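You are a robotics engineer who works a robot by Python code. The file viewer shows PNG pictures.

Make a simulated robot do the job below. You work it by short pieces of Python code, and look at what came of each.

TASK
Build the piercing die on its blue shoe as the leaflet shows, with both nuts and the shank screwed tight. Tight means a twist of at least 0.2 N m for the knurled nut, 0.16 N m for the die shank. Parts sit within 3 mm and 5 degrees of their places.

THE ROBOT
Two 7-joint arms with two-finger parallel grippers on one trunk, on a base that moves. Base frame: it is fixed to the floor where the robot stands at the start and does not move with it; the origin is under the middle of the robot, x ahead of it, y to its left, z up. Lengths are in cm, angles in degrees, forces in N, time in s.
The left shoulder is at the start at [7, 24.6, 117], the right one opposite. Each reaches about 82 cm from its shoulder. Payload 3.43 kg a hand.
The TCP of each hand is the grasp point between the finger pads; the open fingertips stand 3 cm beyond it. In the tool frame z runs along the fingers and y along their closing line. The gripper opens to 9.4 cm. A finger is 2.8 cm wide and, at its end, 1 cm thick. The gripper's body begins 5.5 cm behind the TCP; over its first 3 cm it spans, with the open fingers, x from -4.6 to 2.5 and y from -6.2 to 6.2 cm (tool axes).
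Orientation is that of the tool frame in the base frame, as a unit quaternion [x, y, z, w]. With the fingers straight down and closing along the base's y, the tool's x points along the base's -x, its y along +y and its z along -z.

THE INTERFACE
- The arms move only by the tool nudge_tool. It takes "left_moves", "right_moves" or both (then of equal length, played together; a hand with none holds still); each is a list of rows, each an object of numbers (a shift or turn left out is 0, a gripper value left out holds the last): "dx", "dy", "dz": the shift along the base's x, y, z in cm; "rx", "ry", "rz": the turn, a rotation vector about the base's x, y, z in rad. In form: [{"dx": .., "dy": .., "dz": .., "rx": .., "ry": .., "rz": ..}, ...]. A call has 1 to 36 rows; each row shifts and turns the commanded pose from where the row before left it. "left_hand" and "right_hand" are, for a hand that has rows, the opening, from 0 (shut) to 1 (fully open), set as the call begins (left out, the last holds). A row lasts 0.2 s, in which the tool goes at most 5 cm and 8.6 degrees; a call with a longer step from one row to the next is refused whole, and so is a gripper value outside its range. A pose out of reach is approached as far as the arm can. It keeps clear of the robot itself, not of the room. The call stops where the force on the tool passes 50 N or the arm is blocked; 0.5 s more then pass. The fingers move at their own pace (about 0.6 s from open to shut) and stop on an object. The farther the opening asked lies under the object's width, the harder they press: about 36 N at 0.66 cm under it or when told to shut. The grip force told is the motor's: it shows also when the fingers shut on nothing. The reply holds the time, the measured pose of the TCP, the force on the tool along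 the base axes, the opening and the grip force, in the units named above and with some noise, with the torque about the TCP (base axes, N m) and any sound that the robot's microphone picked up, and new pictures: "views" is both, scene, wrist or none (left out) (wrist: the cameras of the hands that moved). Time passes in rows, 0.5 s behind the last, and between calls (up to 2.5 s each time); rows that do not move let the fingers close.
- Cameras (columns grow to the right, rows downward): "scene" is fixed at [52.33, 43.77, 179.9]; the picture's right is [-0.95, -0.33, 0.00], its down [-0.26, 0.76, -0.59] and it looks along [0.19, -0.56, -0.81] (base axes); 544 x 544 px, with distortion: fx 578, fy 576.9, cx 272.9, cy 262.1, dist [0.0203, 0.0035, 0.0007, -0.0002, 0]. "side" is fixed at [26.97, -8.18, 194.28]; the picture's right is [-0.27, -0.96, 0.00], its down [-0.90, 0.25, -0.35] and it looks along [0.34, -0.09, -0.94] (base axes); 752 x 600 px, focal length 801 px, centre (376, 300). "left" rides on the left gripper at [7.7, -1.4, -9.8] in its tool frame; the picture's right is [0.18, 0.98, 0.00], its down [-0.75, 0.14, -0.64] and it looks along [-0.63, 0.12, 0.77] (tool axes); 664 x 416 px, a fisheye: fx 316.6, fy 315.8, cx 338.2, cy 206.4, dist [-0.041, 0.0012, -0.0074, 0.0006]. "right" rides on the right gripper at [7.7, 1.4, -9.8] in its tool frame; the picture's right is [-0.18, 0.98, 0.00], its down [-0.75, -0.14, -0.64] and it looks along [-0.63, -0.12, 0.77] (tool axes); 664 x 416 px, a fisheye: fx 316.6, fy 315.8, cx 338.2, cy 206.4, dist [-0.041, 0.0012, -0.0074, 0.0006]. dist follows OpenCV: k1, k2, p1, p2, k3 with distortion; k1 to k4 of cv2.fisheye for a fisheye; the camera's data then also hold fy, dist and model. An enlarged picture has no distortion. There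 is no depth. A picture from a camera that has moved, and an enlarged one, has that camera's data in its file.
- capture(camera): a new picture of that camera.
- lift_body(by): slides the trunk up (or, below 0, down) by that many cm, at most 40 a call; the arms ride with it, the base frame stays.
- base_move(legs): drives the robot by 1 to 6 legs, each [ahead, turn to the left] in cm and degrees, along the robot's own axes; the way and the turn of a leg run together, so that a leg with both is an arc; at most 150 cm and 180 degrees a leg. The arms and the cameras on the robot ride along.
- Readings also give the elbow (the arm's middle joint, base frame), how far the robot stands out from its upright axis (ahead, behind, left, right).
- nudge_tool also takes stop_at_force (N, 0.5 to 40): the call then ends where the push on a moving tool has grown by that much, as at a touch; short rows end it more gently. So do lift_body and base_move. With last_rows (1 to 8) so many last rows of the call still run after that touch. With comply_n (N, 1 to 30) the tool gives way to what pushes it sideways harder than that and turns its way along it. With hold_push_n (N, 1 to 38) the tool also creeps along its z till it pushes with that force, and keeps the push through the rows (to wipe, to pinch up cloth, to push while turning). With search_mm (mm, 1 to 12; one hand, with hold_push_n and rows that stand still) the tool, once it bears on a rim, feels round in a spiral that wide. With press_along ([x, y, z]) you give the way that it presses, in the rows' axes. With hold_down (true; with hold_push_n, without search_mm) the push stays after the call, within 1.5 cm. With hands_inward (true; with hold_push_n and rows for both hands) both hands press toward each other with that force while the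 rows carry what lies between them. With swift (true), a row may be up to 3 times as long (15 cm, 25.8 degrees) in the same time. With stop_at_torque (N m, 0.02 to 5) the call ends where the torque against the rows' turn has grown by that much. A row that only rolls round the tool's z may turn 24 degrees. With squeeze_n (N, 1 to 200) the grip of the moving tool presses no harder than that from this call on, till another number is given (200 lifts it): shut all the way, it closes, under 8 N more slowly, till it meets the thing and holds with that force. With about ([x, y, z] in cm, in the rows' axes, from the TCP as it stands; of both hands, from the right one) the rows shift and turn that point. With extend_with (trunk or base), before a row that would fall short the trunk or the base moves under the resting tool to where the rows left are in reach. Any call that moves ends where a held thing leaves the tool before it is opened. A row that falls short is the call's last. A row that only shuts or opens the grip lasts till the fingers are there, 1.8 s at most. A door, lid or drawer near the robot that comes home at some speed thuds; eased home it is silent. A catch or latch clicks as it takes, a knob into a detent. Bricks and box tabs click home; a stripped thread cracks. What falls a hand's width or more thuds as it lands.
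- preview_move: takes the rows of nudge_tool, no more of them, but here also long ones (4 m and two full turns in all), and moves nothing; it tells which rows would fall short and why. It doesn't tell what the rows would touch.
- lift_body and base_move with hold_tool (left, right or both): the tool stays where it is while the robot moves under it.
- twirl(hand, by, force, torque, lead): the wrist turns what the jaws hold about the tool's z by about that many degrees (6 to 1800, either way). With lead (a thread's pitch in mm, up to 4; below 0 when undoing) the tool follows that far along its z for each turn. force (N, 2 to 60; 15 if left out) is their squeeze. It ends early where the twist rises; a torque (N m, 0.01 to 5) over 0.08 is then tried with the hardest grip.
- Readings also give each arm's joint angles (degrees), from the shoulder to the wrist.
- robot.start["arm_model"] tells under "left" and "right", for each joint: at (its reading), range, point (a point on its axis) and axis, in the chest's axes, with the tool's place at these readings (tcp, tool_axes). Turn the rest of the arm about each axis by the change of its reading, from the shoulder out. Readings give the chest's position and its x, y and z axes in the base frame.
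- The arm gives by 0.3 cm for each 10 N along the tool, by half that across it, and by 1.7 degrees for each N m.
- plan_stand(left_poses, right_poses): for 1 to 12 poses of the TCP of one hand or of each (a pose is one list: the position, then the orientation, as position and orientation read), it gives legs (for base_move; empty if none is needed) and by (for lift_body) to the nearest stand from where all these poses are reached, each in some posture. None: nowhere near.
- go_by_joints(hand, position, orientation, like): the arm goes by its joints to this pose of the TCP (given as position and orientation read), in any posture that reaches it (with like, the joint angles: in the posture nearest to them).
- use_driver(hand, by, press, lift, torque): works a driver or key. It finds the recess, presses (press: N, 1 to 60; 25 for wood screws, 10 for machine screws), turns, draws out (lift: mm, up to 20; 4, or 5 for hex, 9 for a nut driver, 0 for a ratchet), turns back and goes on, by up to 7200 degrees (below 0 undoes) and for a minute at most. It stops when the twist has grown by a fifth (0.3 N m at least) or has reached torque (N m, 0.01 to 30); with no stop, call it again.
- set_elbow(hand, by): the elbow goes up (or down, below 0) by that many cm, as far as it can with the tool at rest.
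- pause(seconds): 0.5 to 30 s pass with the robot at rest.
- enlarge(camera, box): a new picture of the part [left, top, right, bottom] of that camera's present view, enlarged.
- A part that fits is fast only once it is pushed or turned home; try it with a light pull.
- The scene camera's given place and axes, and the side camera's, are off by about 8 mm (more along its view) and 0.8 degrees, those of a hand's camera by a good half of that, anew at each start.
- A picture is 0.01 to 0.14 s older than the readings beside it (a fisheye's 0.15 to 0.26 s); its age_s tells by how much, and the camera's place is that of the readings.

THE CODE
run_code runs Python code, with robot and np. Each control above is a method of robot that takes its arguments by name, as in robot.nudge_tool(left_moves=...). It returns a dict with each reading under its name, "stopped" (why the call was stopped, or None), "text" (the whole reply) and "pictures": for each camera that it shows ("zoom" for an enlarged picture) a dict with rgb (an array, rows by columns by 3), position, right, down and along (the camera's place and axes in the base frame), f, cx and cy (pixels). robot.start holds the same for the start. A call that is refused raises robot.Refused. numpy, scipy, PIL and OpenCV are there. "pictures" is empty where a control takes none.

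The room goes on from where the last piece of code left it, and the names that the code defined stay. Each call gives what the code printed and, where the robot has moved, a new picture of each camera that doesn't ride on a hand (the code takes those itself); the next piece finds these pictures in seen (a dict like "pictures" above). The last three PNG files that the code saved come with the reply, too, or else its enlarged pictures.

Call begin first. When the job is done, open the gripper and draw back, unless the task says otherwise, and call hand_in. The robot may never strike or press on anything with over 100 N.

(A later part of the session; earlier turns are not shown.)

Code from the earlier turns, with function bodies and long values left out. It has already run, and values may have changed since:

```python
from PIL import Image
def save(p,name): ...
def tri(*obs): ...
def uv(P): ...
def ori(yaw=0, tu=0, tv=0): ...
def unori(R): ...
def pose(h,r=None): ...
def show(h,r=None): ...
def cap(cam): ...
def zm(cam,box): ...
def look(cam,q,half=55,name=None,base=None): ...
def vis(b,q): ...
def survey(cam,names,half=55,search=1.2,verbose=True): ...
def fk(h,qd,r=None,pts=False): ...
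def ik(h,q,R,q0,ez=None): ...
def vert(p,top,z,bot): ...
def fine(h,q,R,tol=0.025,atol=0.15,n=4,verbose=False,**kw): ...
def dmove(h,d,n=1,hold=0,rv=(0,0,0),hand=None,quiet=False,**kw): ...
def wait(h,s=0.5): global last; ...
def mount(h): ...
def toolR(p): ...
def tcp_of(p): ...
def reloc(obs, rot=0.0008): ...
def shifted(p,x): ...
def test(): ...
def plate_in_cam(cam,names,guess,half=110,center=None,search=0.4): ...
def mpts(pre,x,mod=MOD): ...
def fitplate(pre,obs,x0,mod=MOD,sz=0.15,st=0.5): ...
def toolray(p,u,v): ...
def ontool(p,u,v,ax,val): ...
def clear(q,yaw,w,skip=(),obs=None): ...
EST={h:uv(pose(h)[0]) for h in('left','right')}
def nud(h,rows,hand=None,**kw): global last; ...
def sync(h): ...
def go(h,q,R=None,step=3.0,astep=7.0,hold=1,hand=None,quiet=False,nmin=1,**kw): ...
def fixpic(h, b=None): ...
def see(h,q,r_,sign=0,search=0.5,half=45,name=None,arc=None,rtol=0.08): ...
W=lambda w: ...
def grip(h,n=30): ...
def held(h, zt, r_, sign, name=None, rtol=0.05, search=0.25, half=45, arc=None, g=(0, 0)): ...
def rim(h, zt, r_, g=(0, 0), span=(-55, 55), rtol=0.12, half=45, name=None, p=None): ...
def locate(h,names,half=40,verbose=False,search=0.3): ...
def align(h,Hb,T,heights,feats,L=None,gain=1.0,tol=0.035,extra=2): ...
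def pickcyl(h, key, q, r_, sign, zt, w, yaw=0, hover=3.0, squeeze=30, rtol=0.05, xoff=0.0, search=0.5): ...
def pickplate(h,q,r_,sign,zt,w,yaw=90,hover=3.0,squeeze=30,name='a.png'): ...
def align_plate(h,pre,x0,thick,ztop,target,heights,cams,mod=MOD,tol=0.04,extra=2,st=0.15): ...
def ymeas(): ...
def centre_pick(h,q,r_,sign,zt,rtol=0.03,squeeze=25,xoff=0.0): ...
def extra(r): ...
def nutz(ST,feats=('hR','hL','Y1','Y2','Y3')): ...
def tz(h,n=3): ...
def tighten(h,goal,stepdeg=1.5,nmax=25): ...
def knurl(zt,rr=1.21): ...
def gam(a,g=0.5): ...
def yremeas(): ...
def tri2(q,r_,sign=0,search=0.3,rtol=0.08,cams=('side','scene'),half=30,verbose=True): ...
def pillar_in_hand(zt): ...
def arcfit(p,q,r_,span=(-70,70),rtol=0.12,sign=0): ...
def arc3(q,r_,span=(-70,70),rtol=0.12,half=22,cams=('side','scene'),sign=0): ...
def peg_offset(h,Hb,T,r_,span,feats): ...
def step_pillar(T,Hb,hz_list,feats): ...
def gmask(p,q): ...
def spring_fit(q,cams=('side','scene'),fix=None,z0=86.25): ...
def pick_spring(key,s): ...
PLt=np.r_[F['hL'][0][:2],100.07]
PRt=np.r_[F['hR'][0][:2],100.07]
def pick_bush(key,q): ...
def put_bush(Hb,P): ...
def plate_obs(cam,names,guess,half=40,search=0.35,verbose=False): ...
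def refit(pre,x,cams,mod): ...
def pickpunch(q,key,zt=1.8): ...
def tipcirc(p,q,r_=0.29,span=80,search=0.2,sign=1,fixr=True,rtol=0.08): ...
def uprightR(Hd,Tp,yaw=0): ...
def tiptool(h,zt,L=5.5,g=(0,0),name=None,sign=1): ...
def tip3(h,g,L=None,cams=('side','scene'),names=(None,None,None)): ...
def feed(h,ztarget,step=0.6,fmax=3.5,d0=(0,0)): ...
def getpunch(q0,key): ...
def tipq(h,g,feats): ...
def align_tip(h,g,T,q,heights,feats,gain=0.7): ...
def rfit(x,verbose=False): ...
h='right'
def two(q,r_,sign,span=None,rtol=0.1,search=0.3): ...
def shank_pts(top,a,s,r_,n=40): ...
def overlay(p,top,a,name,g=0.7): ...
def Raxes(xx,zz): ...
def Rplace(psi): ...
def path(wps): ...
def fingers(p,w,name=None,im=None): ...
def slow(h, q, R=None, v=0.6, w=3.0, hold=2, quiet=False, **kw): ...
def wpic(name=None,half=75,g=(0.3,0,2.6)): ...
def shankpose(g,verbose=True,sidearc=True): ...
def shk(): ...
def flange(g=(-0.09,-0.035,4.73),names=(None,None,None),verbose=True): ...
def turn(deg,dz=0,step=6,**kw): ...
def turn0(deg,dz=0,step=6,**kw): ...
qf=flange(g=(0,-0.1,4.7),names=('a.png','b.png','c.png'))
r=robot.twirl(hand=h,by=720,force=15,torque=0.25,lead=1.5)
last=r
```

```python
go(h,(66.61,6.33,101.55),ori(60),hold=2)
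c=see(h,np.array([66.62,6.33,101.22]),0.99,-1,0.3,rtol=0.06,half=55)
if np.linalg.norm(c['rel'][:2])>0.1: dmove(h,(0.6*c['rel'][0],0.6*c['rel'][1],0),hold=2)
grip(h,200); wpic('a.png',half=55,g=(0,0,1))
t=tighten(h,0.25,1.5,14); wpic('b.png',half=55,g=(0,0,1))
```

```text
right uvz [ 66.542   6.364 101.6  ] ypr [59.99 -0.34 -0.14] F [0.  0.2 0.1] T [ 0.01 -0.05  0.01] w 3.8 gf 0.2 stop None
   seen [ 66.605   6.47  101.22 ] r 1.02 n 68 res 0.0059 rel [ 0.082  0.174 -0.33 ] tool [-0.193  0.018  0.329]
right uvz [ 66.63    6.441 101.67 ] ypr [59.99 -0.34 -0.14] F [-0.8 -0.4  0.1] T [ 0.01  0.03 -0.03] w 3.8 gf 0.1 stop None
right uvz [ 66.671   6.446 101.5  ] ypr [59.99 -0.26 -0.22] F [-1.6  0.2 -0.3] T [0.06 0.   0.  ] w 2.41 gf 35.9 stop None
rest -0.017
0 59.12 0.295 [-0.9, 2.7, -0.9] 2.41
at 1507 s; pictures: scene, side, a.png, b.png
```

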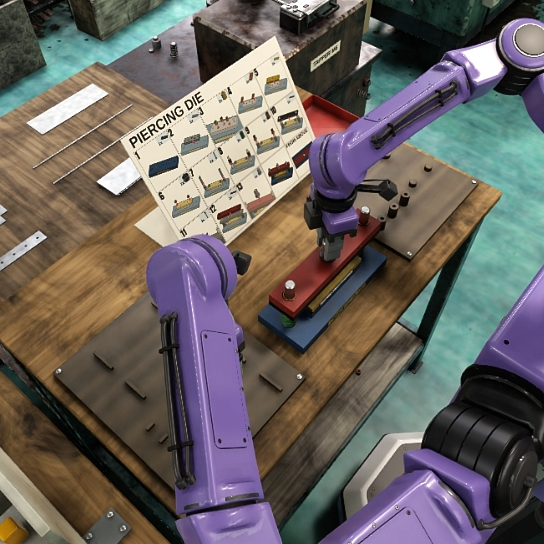

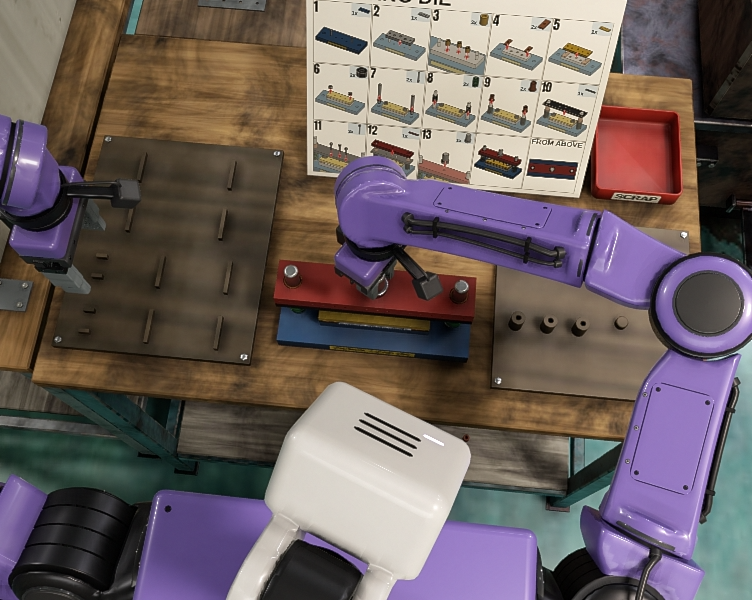

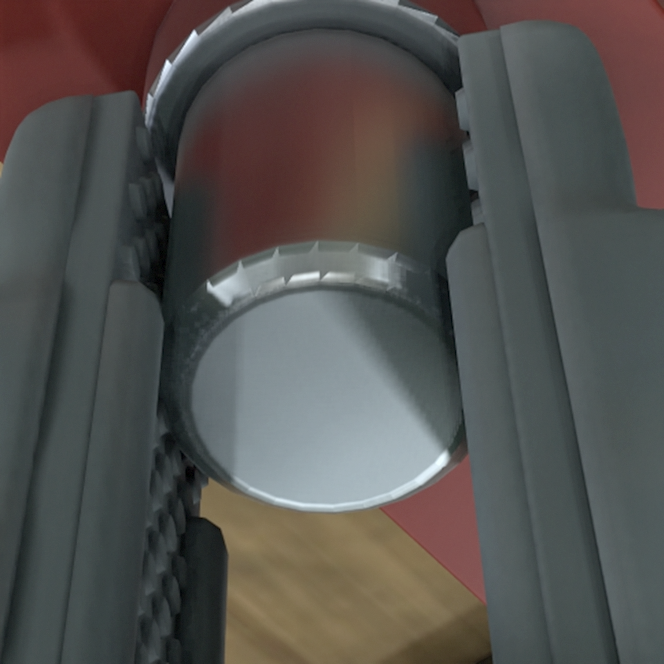

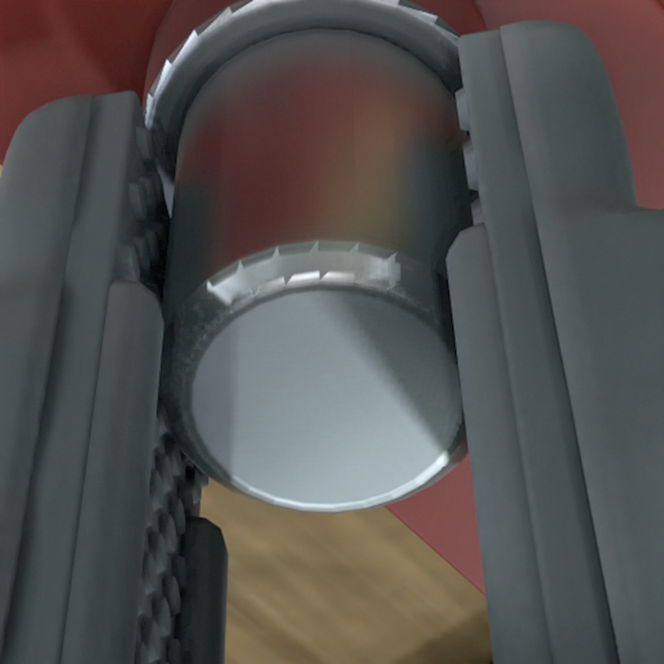

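```python
for i in range(3):
    wait(h,1.0); print(round(tz(h,3),3),unori(pose(h)[1])[0].round(2))
nud(h,[{}]*4,hand=W(4.5)); show(h); sync(h)
go(h,EST[h]+[0,0,4],step=1.0,stop_at_force=6)
go(h,(66.6,6.3,112),ori(30),quiet=True); go(h,(66,-24,114),ori(0),hand=1.0,quiet=True); show(h)
ST2=tri2(np.array([66.62,6.33,101.22]),0.99,-1,search=0.3,rtol=0.06,half=25)
qf=ST2+[0,0,-4.5]; Ps=[look('side',qf,25),look('scene',qf,20)]
cs=[tipcirc(p,qf,1.6,span=70,search=0.1,sign=0) for p in Ps]; X,e=tri(*[(p,*c['px']) for p,c in zip(Ps,cs)]); print('flange rim',uv(X),e)
look('side',(66.55,6.3,94),115,'a.png'); look('scene',(66.55,6.3,94),70,'b.png'); save(zm('side',[465,125,590,195]),'c.png')
```

```text
right uvz [ 66.688   6.431 101.5  ] ypr [59.01 -0.34 -0.13] F [-1.3  1.5  0. ] T [ 0.02 -0.    0.29] w 2.41 gf 36.1 stop None
0.28 59.01
right uvz [ 66.688   6.431 101.5  ] ypr [59.01 -0.34 -0.13] F [-3.2  1.6  0.5] T [0.03 0.02 0.24] w 2.41 gf 36.5 stop None
0.233 59.01
right uvz [ 66.678   6.427 101.5  ] ypr [58.65 -0.43 -0.21] F [-2.   1.6  0.5] T [0.   0.04 0.27] w 2.41 gf 35.6 stop None
0.267 58.65
right uvz [ 66.643   6.296 101.48 ] ypr [58.29 -0.26 -0.22] F [-1.1 -0.3 -0.2] T [-0.01 -0.03  0.01] w 4.52 gf 0.0 stop None
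right uvz [ 66.642   6.521 105.55 ] ypr [58.29 -0.26 -0.22] F [-0.8 -0.7  0.2] T [ 0.01 -0.01  0.01] w 4.52 gf 0.1 stop None
right uvz [ 66.058 -23.803 113.82 ] ypr [ 0.11  0.47 -0.03] F [-0.8  0.7  0. ] T [-0.01  0.03  0.  ] w 9.39 gf 0.0 stop None
   tri [ 66.763   6.096 100.962] [0.042, 0.042] [(np.float64(1.026), 33, 0.0108), (np.float64(1.009), 49, 0.0057)]
flange rim [66.66   6.268 96.636] [0.007, 0.007]
at 1521 s; pictures: scene, side, a.png, b.png, c.png
```

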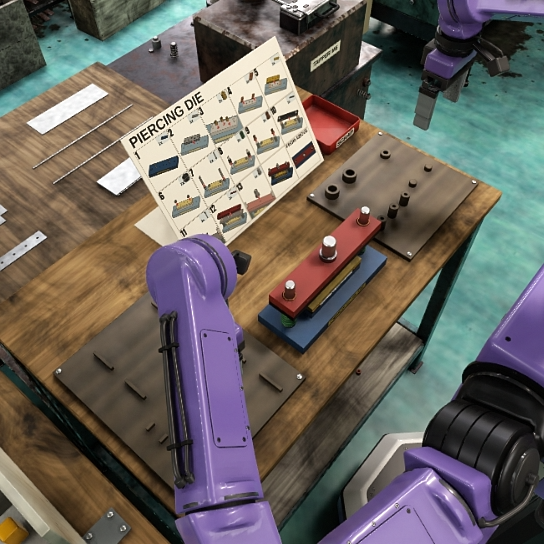

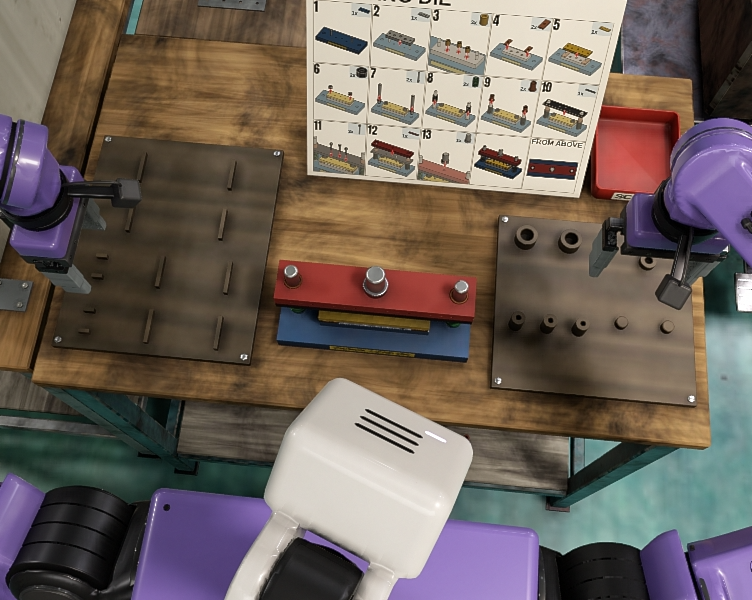

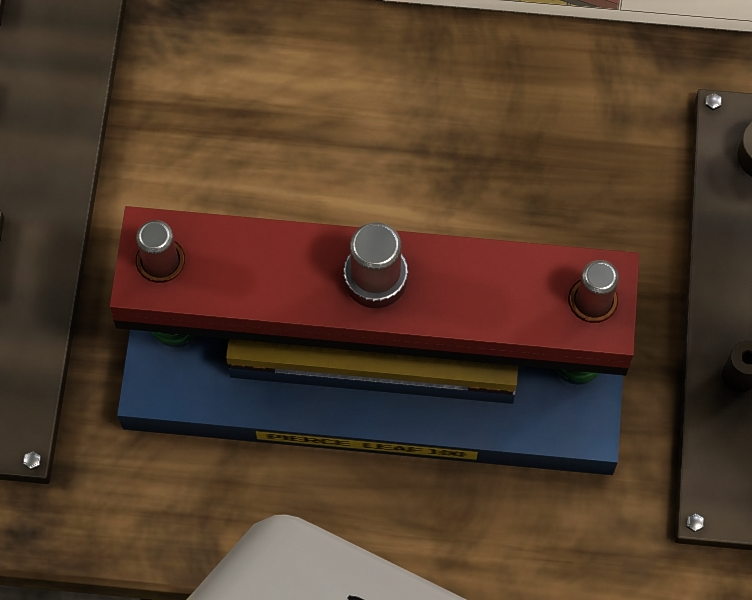

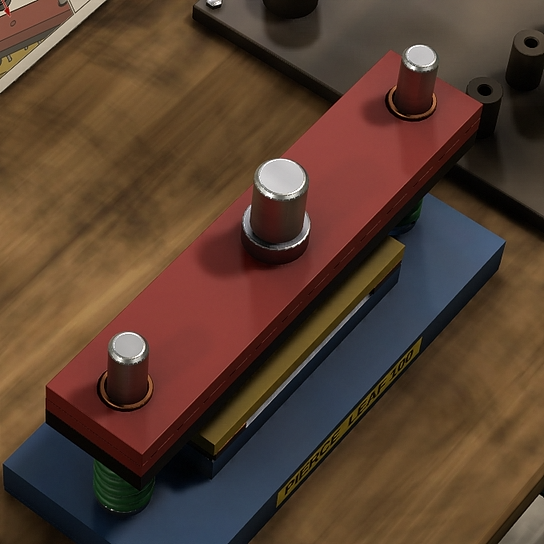

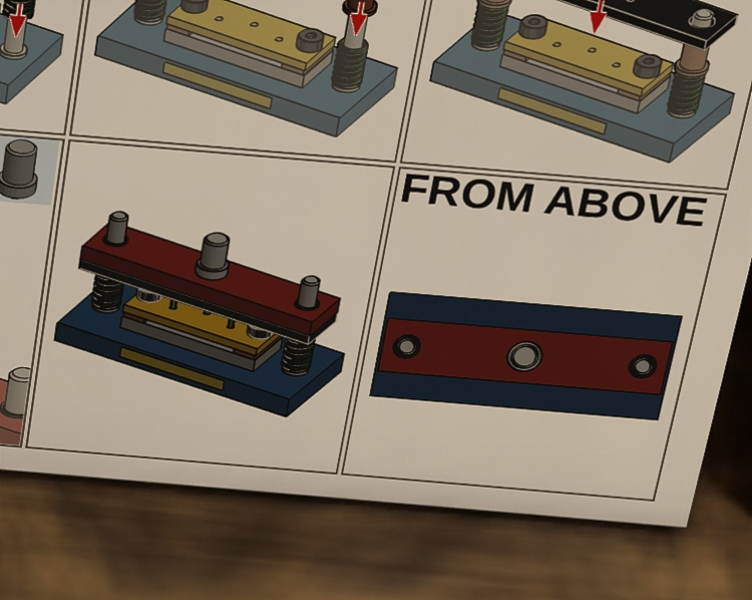

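```python
wps=[((56,-24,112),ori(0)),((55,6.3,108),ori(0)),((55,6.3,97),ori(0))]
print(robot.preview_move(right_moves=path(wps))['text'][:300])
for q_,R_ in wps:
    r=go(h,q_,R_,step=2.5,quiet=True,stop_at_force=8 if q_[2]<100 else 30); assert not r['stopped']
show(h)
b=cap(h); save(b,'a.png')
p=look(h,(66.5,6.3,92),75,None,b); Image.fromarray(gam(p['rgb'],0.6)).save('b.png')
```

```text
every row is in reach
right uvz [55.028  6.295 97.08 ] ypr [0.11 0.05 0.36] F [-0.  -0.4  0.6] T [-0.01 -0.03 -0.01] w 9.39 gf 0.0 stop None
at 1543 s; pictures: scene, side, a.png, b.png
```

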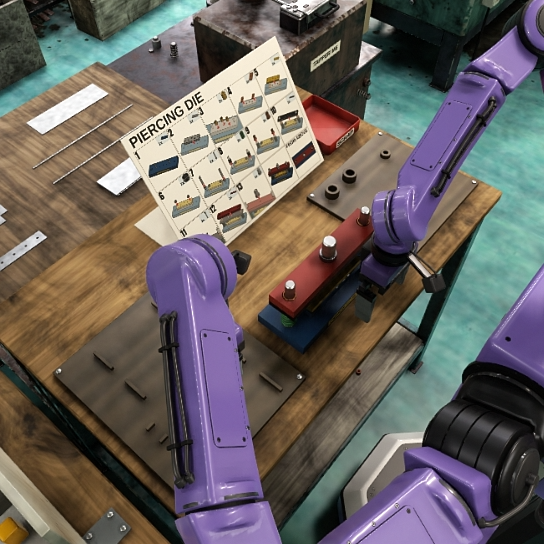

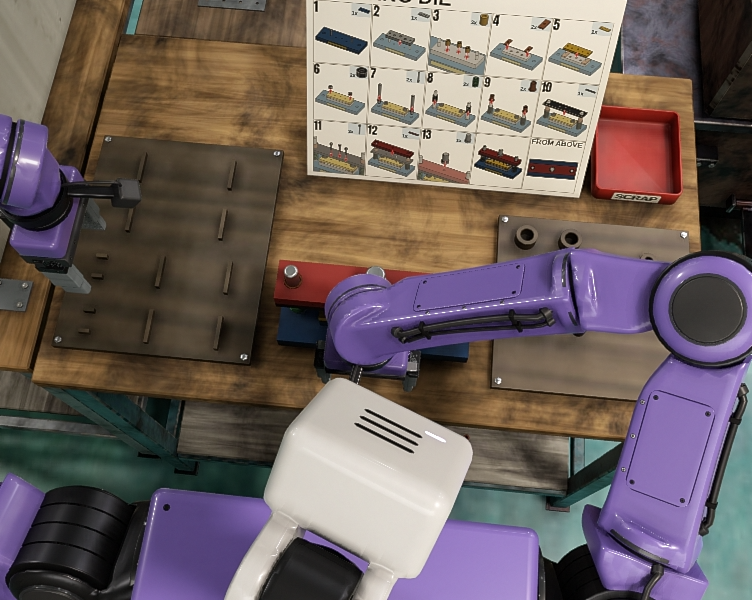

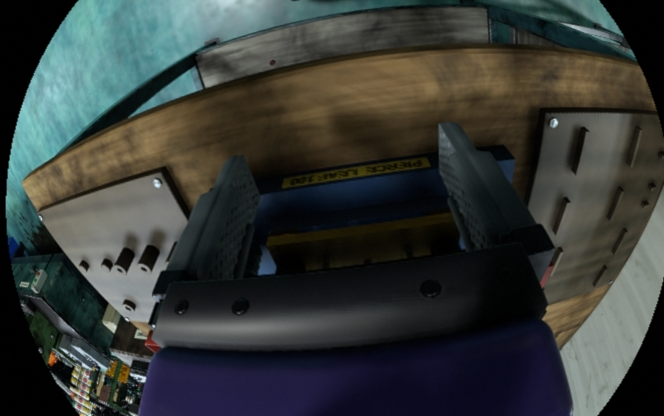

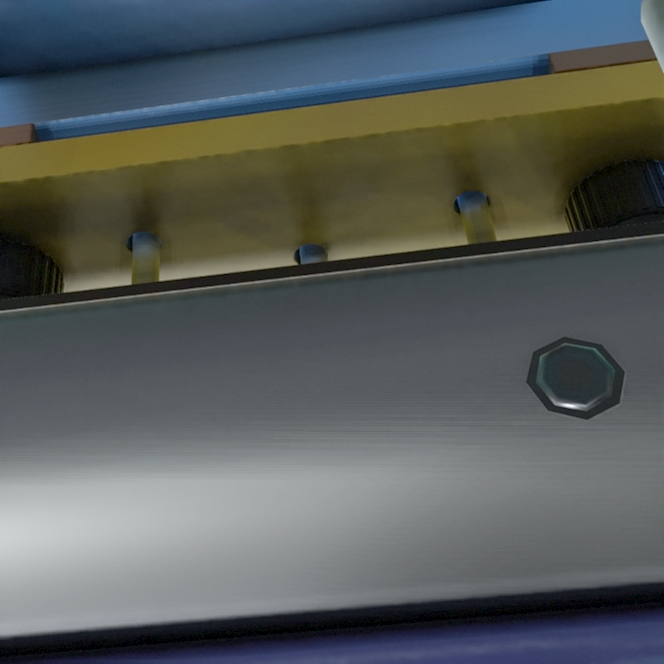

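```python
go(h,(55,6.3,109),step=2.5,quiet=True); go(h,(57,-26,114),step=3,quiet=True,hand=1.0)
go('left',(60,42,115),ori(90),hand=1.0,quiet=True,hold=3)
wait('right',2.0); show('left')
for k,q in (('PR',PRt),('PL',PLt)): print(k,q); tri2(np.array(q),0.89,-1,search=0.2,rtol=0.08,half=25)
tri2(np.array([66.63,6.31,101.2]),1.02,-1,search=0.2,rtol=0.06,half=25)
look('side',(66.55,6.3,94),115,'a.png'); look('scene',(66.55,6.3,94),70,'b.png');
```

```text
right uvz [ 57.005 -26.124 114.09 ] ypr [ 0.11 -0.09 -0.13] F [-0.6 -0.3 -0.1] T [-0.03 -0.02 -0.01] w 9.39 gf 0.0 stop None
left uvz [ 60.099  41.888 114.86 ] ypr [90.01  0.03 -0.16] F [ 0.2  0.5 -0.9] T [-0.01 -0.    0.02] w 9.42 gf 0.1 stop None
PR [ 66.568  -4.698 100.07 ]
   tri [66.563 -4.724 99.818] [0.004, 0.004] [(np.float64(0.902), 70, 0.0021), (np.float64(0.885), 53, 0.0107)]
PL [ 66.539  17.279 100.07 ]
   tri [66.578 17.263 99.805] [0.019, 0.019] [(np.float64(0.902), 71, 0.003), (np.float64(0.852), 54, 0.009)]
   tri [ 66.648   6.247 101.172] [0.001, 0.001] [(np.float64(1.033), 65, 0.0076), (np.float64(1.061), 63, 0.0062)]
at 1551 s; pictures: scene, side, a.png, b.png
```

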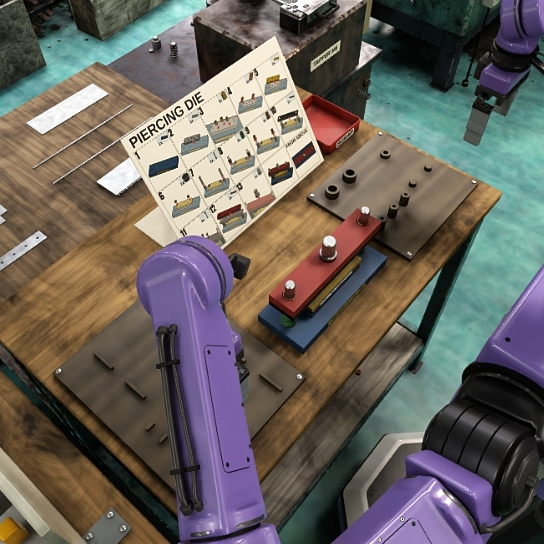

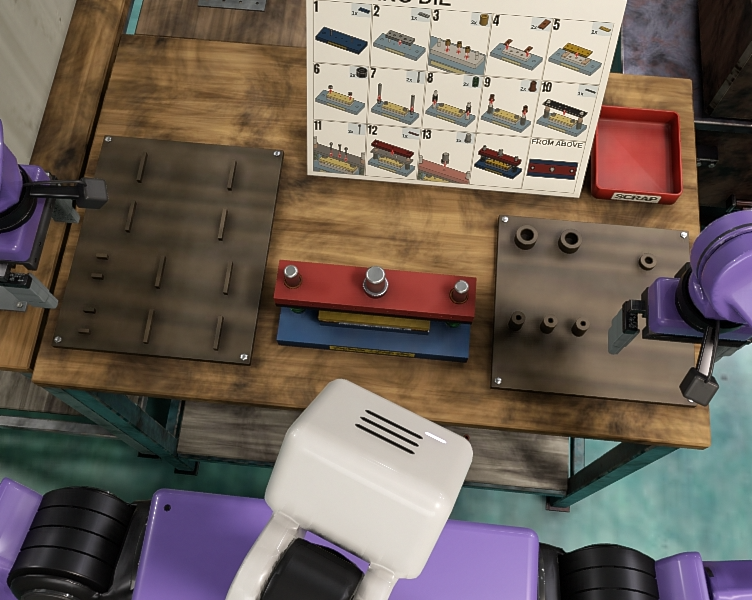

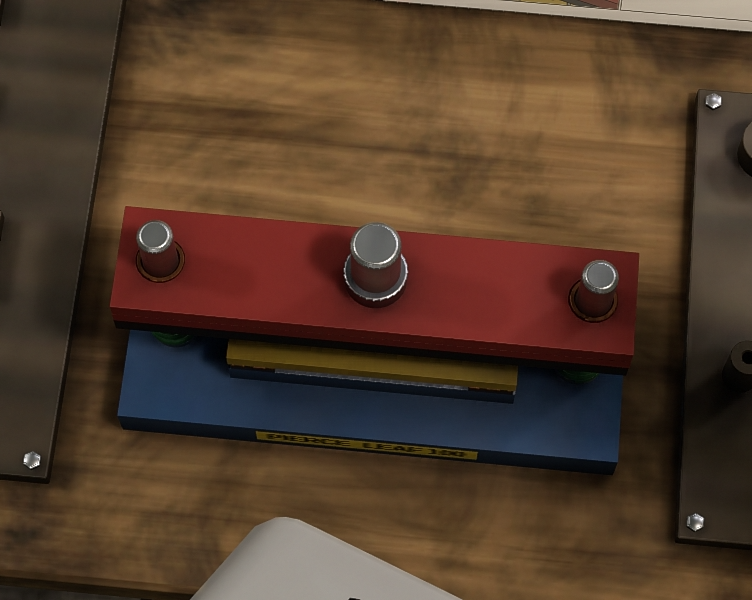

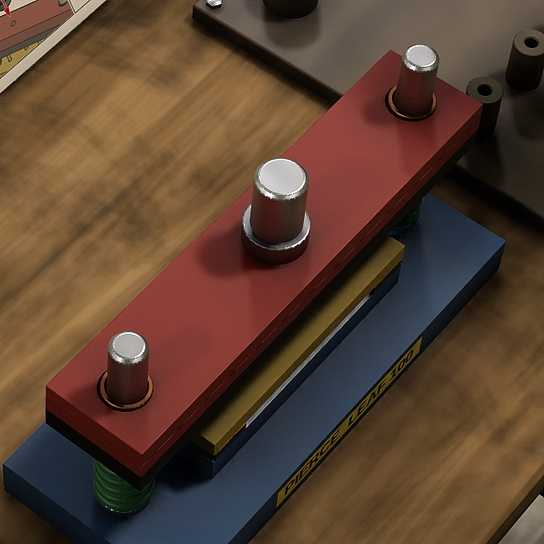

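Request:
hand_in()

```text
Handed in.
```

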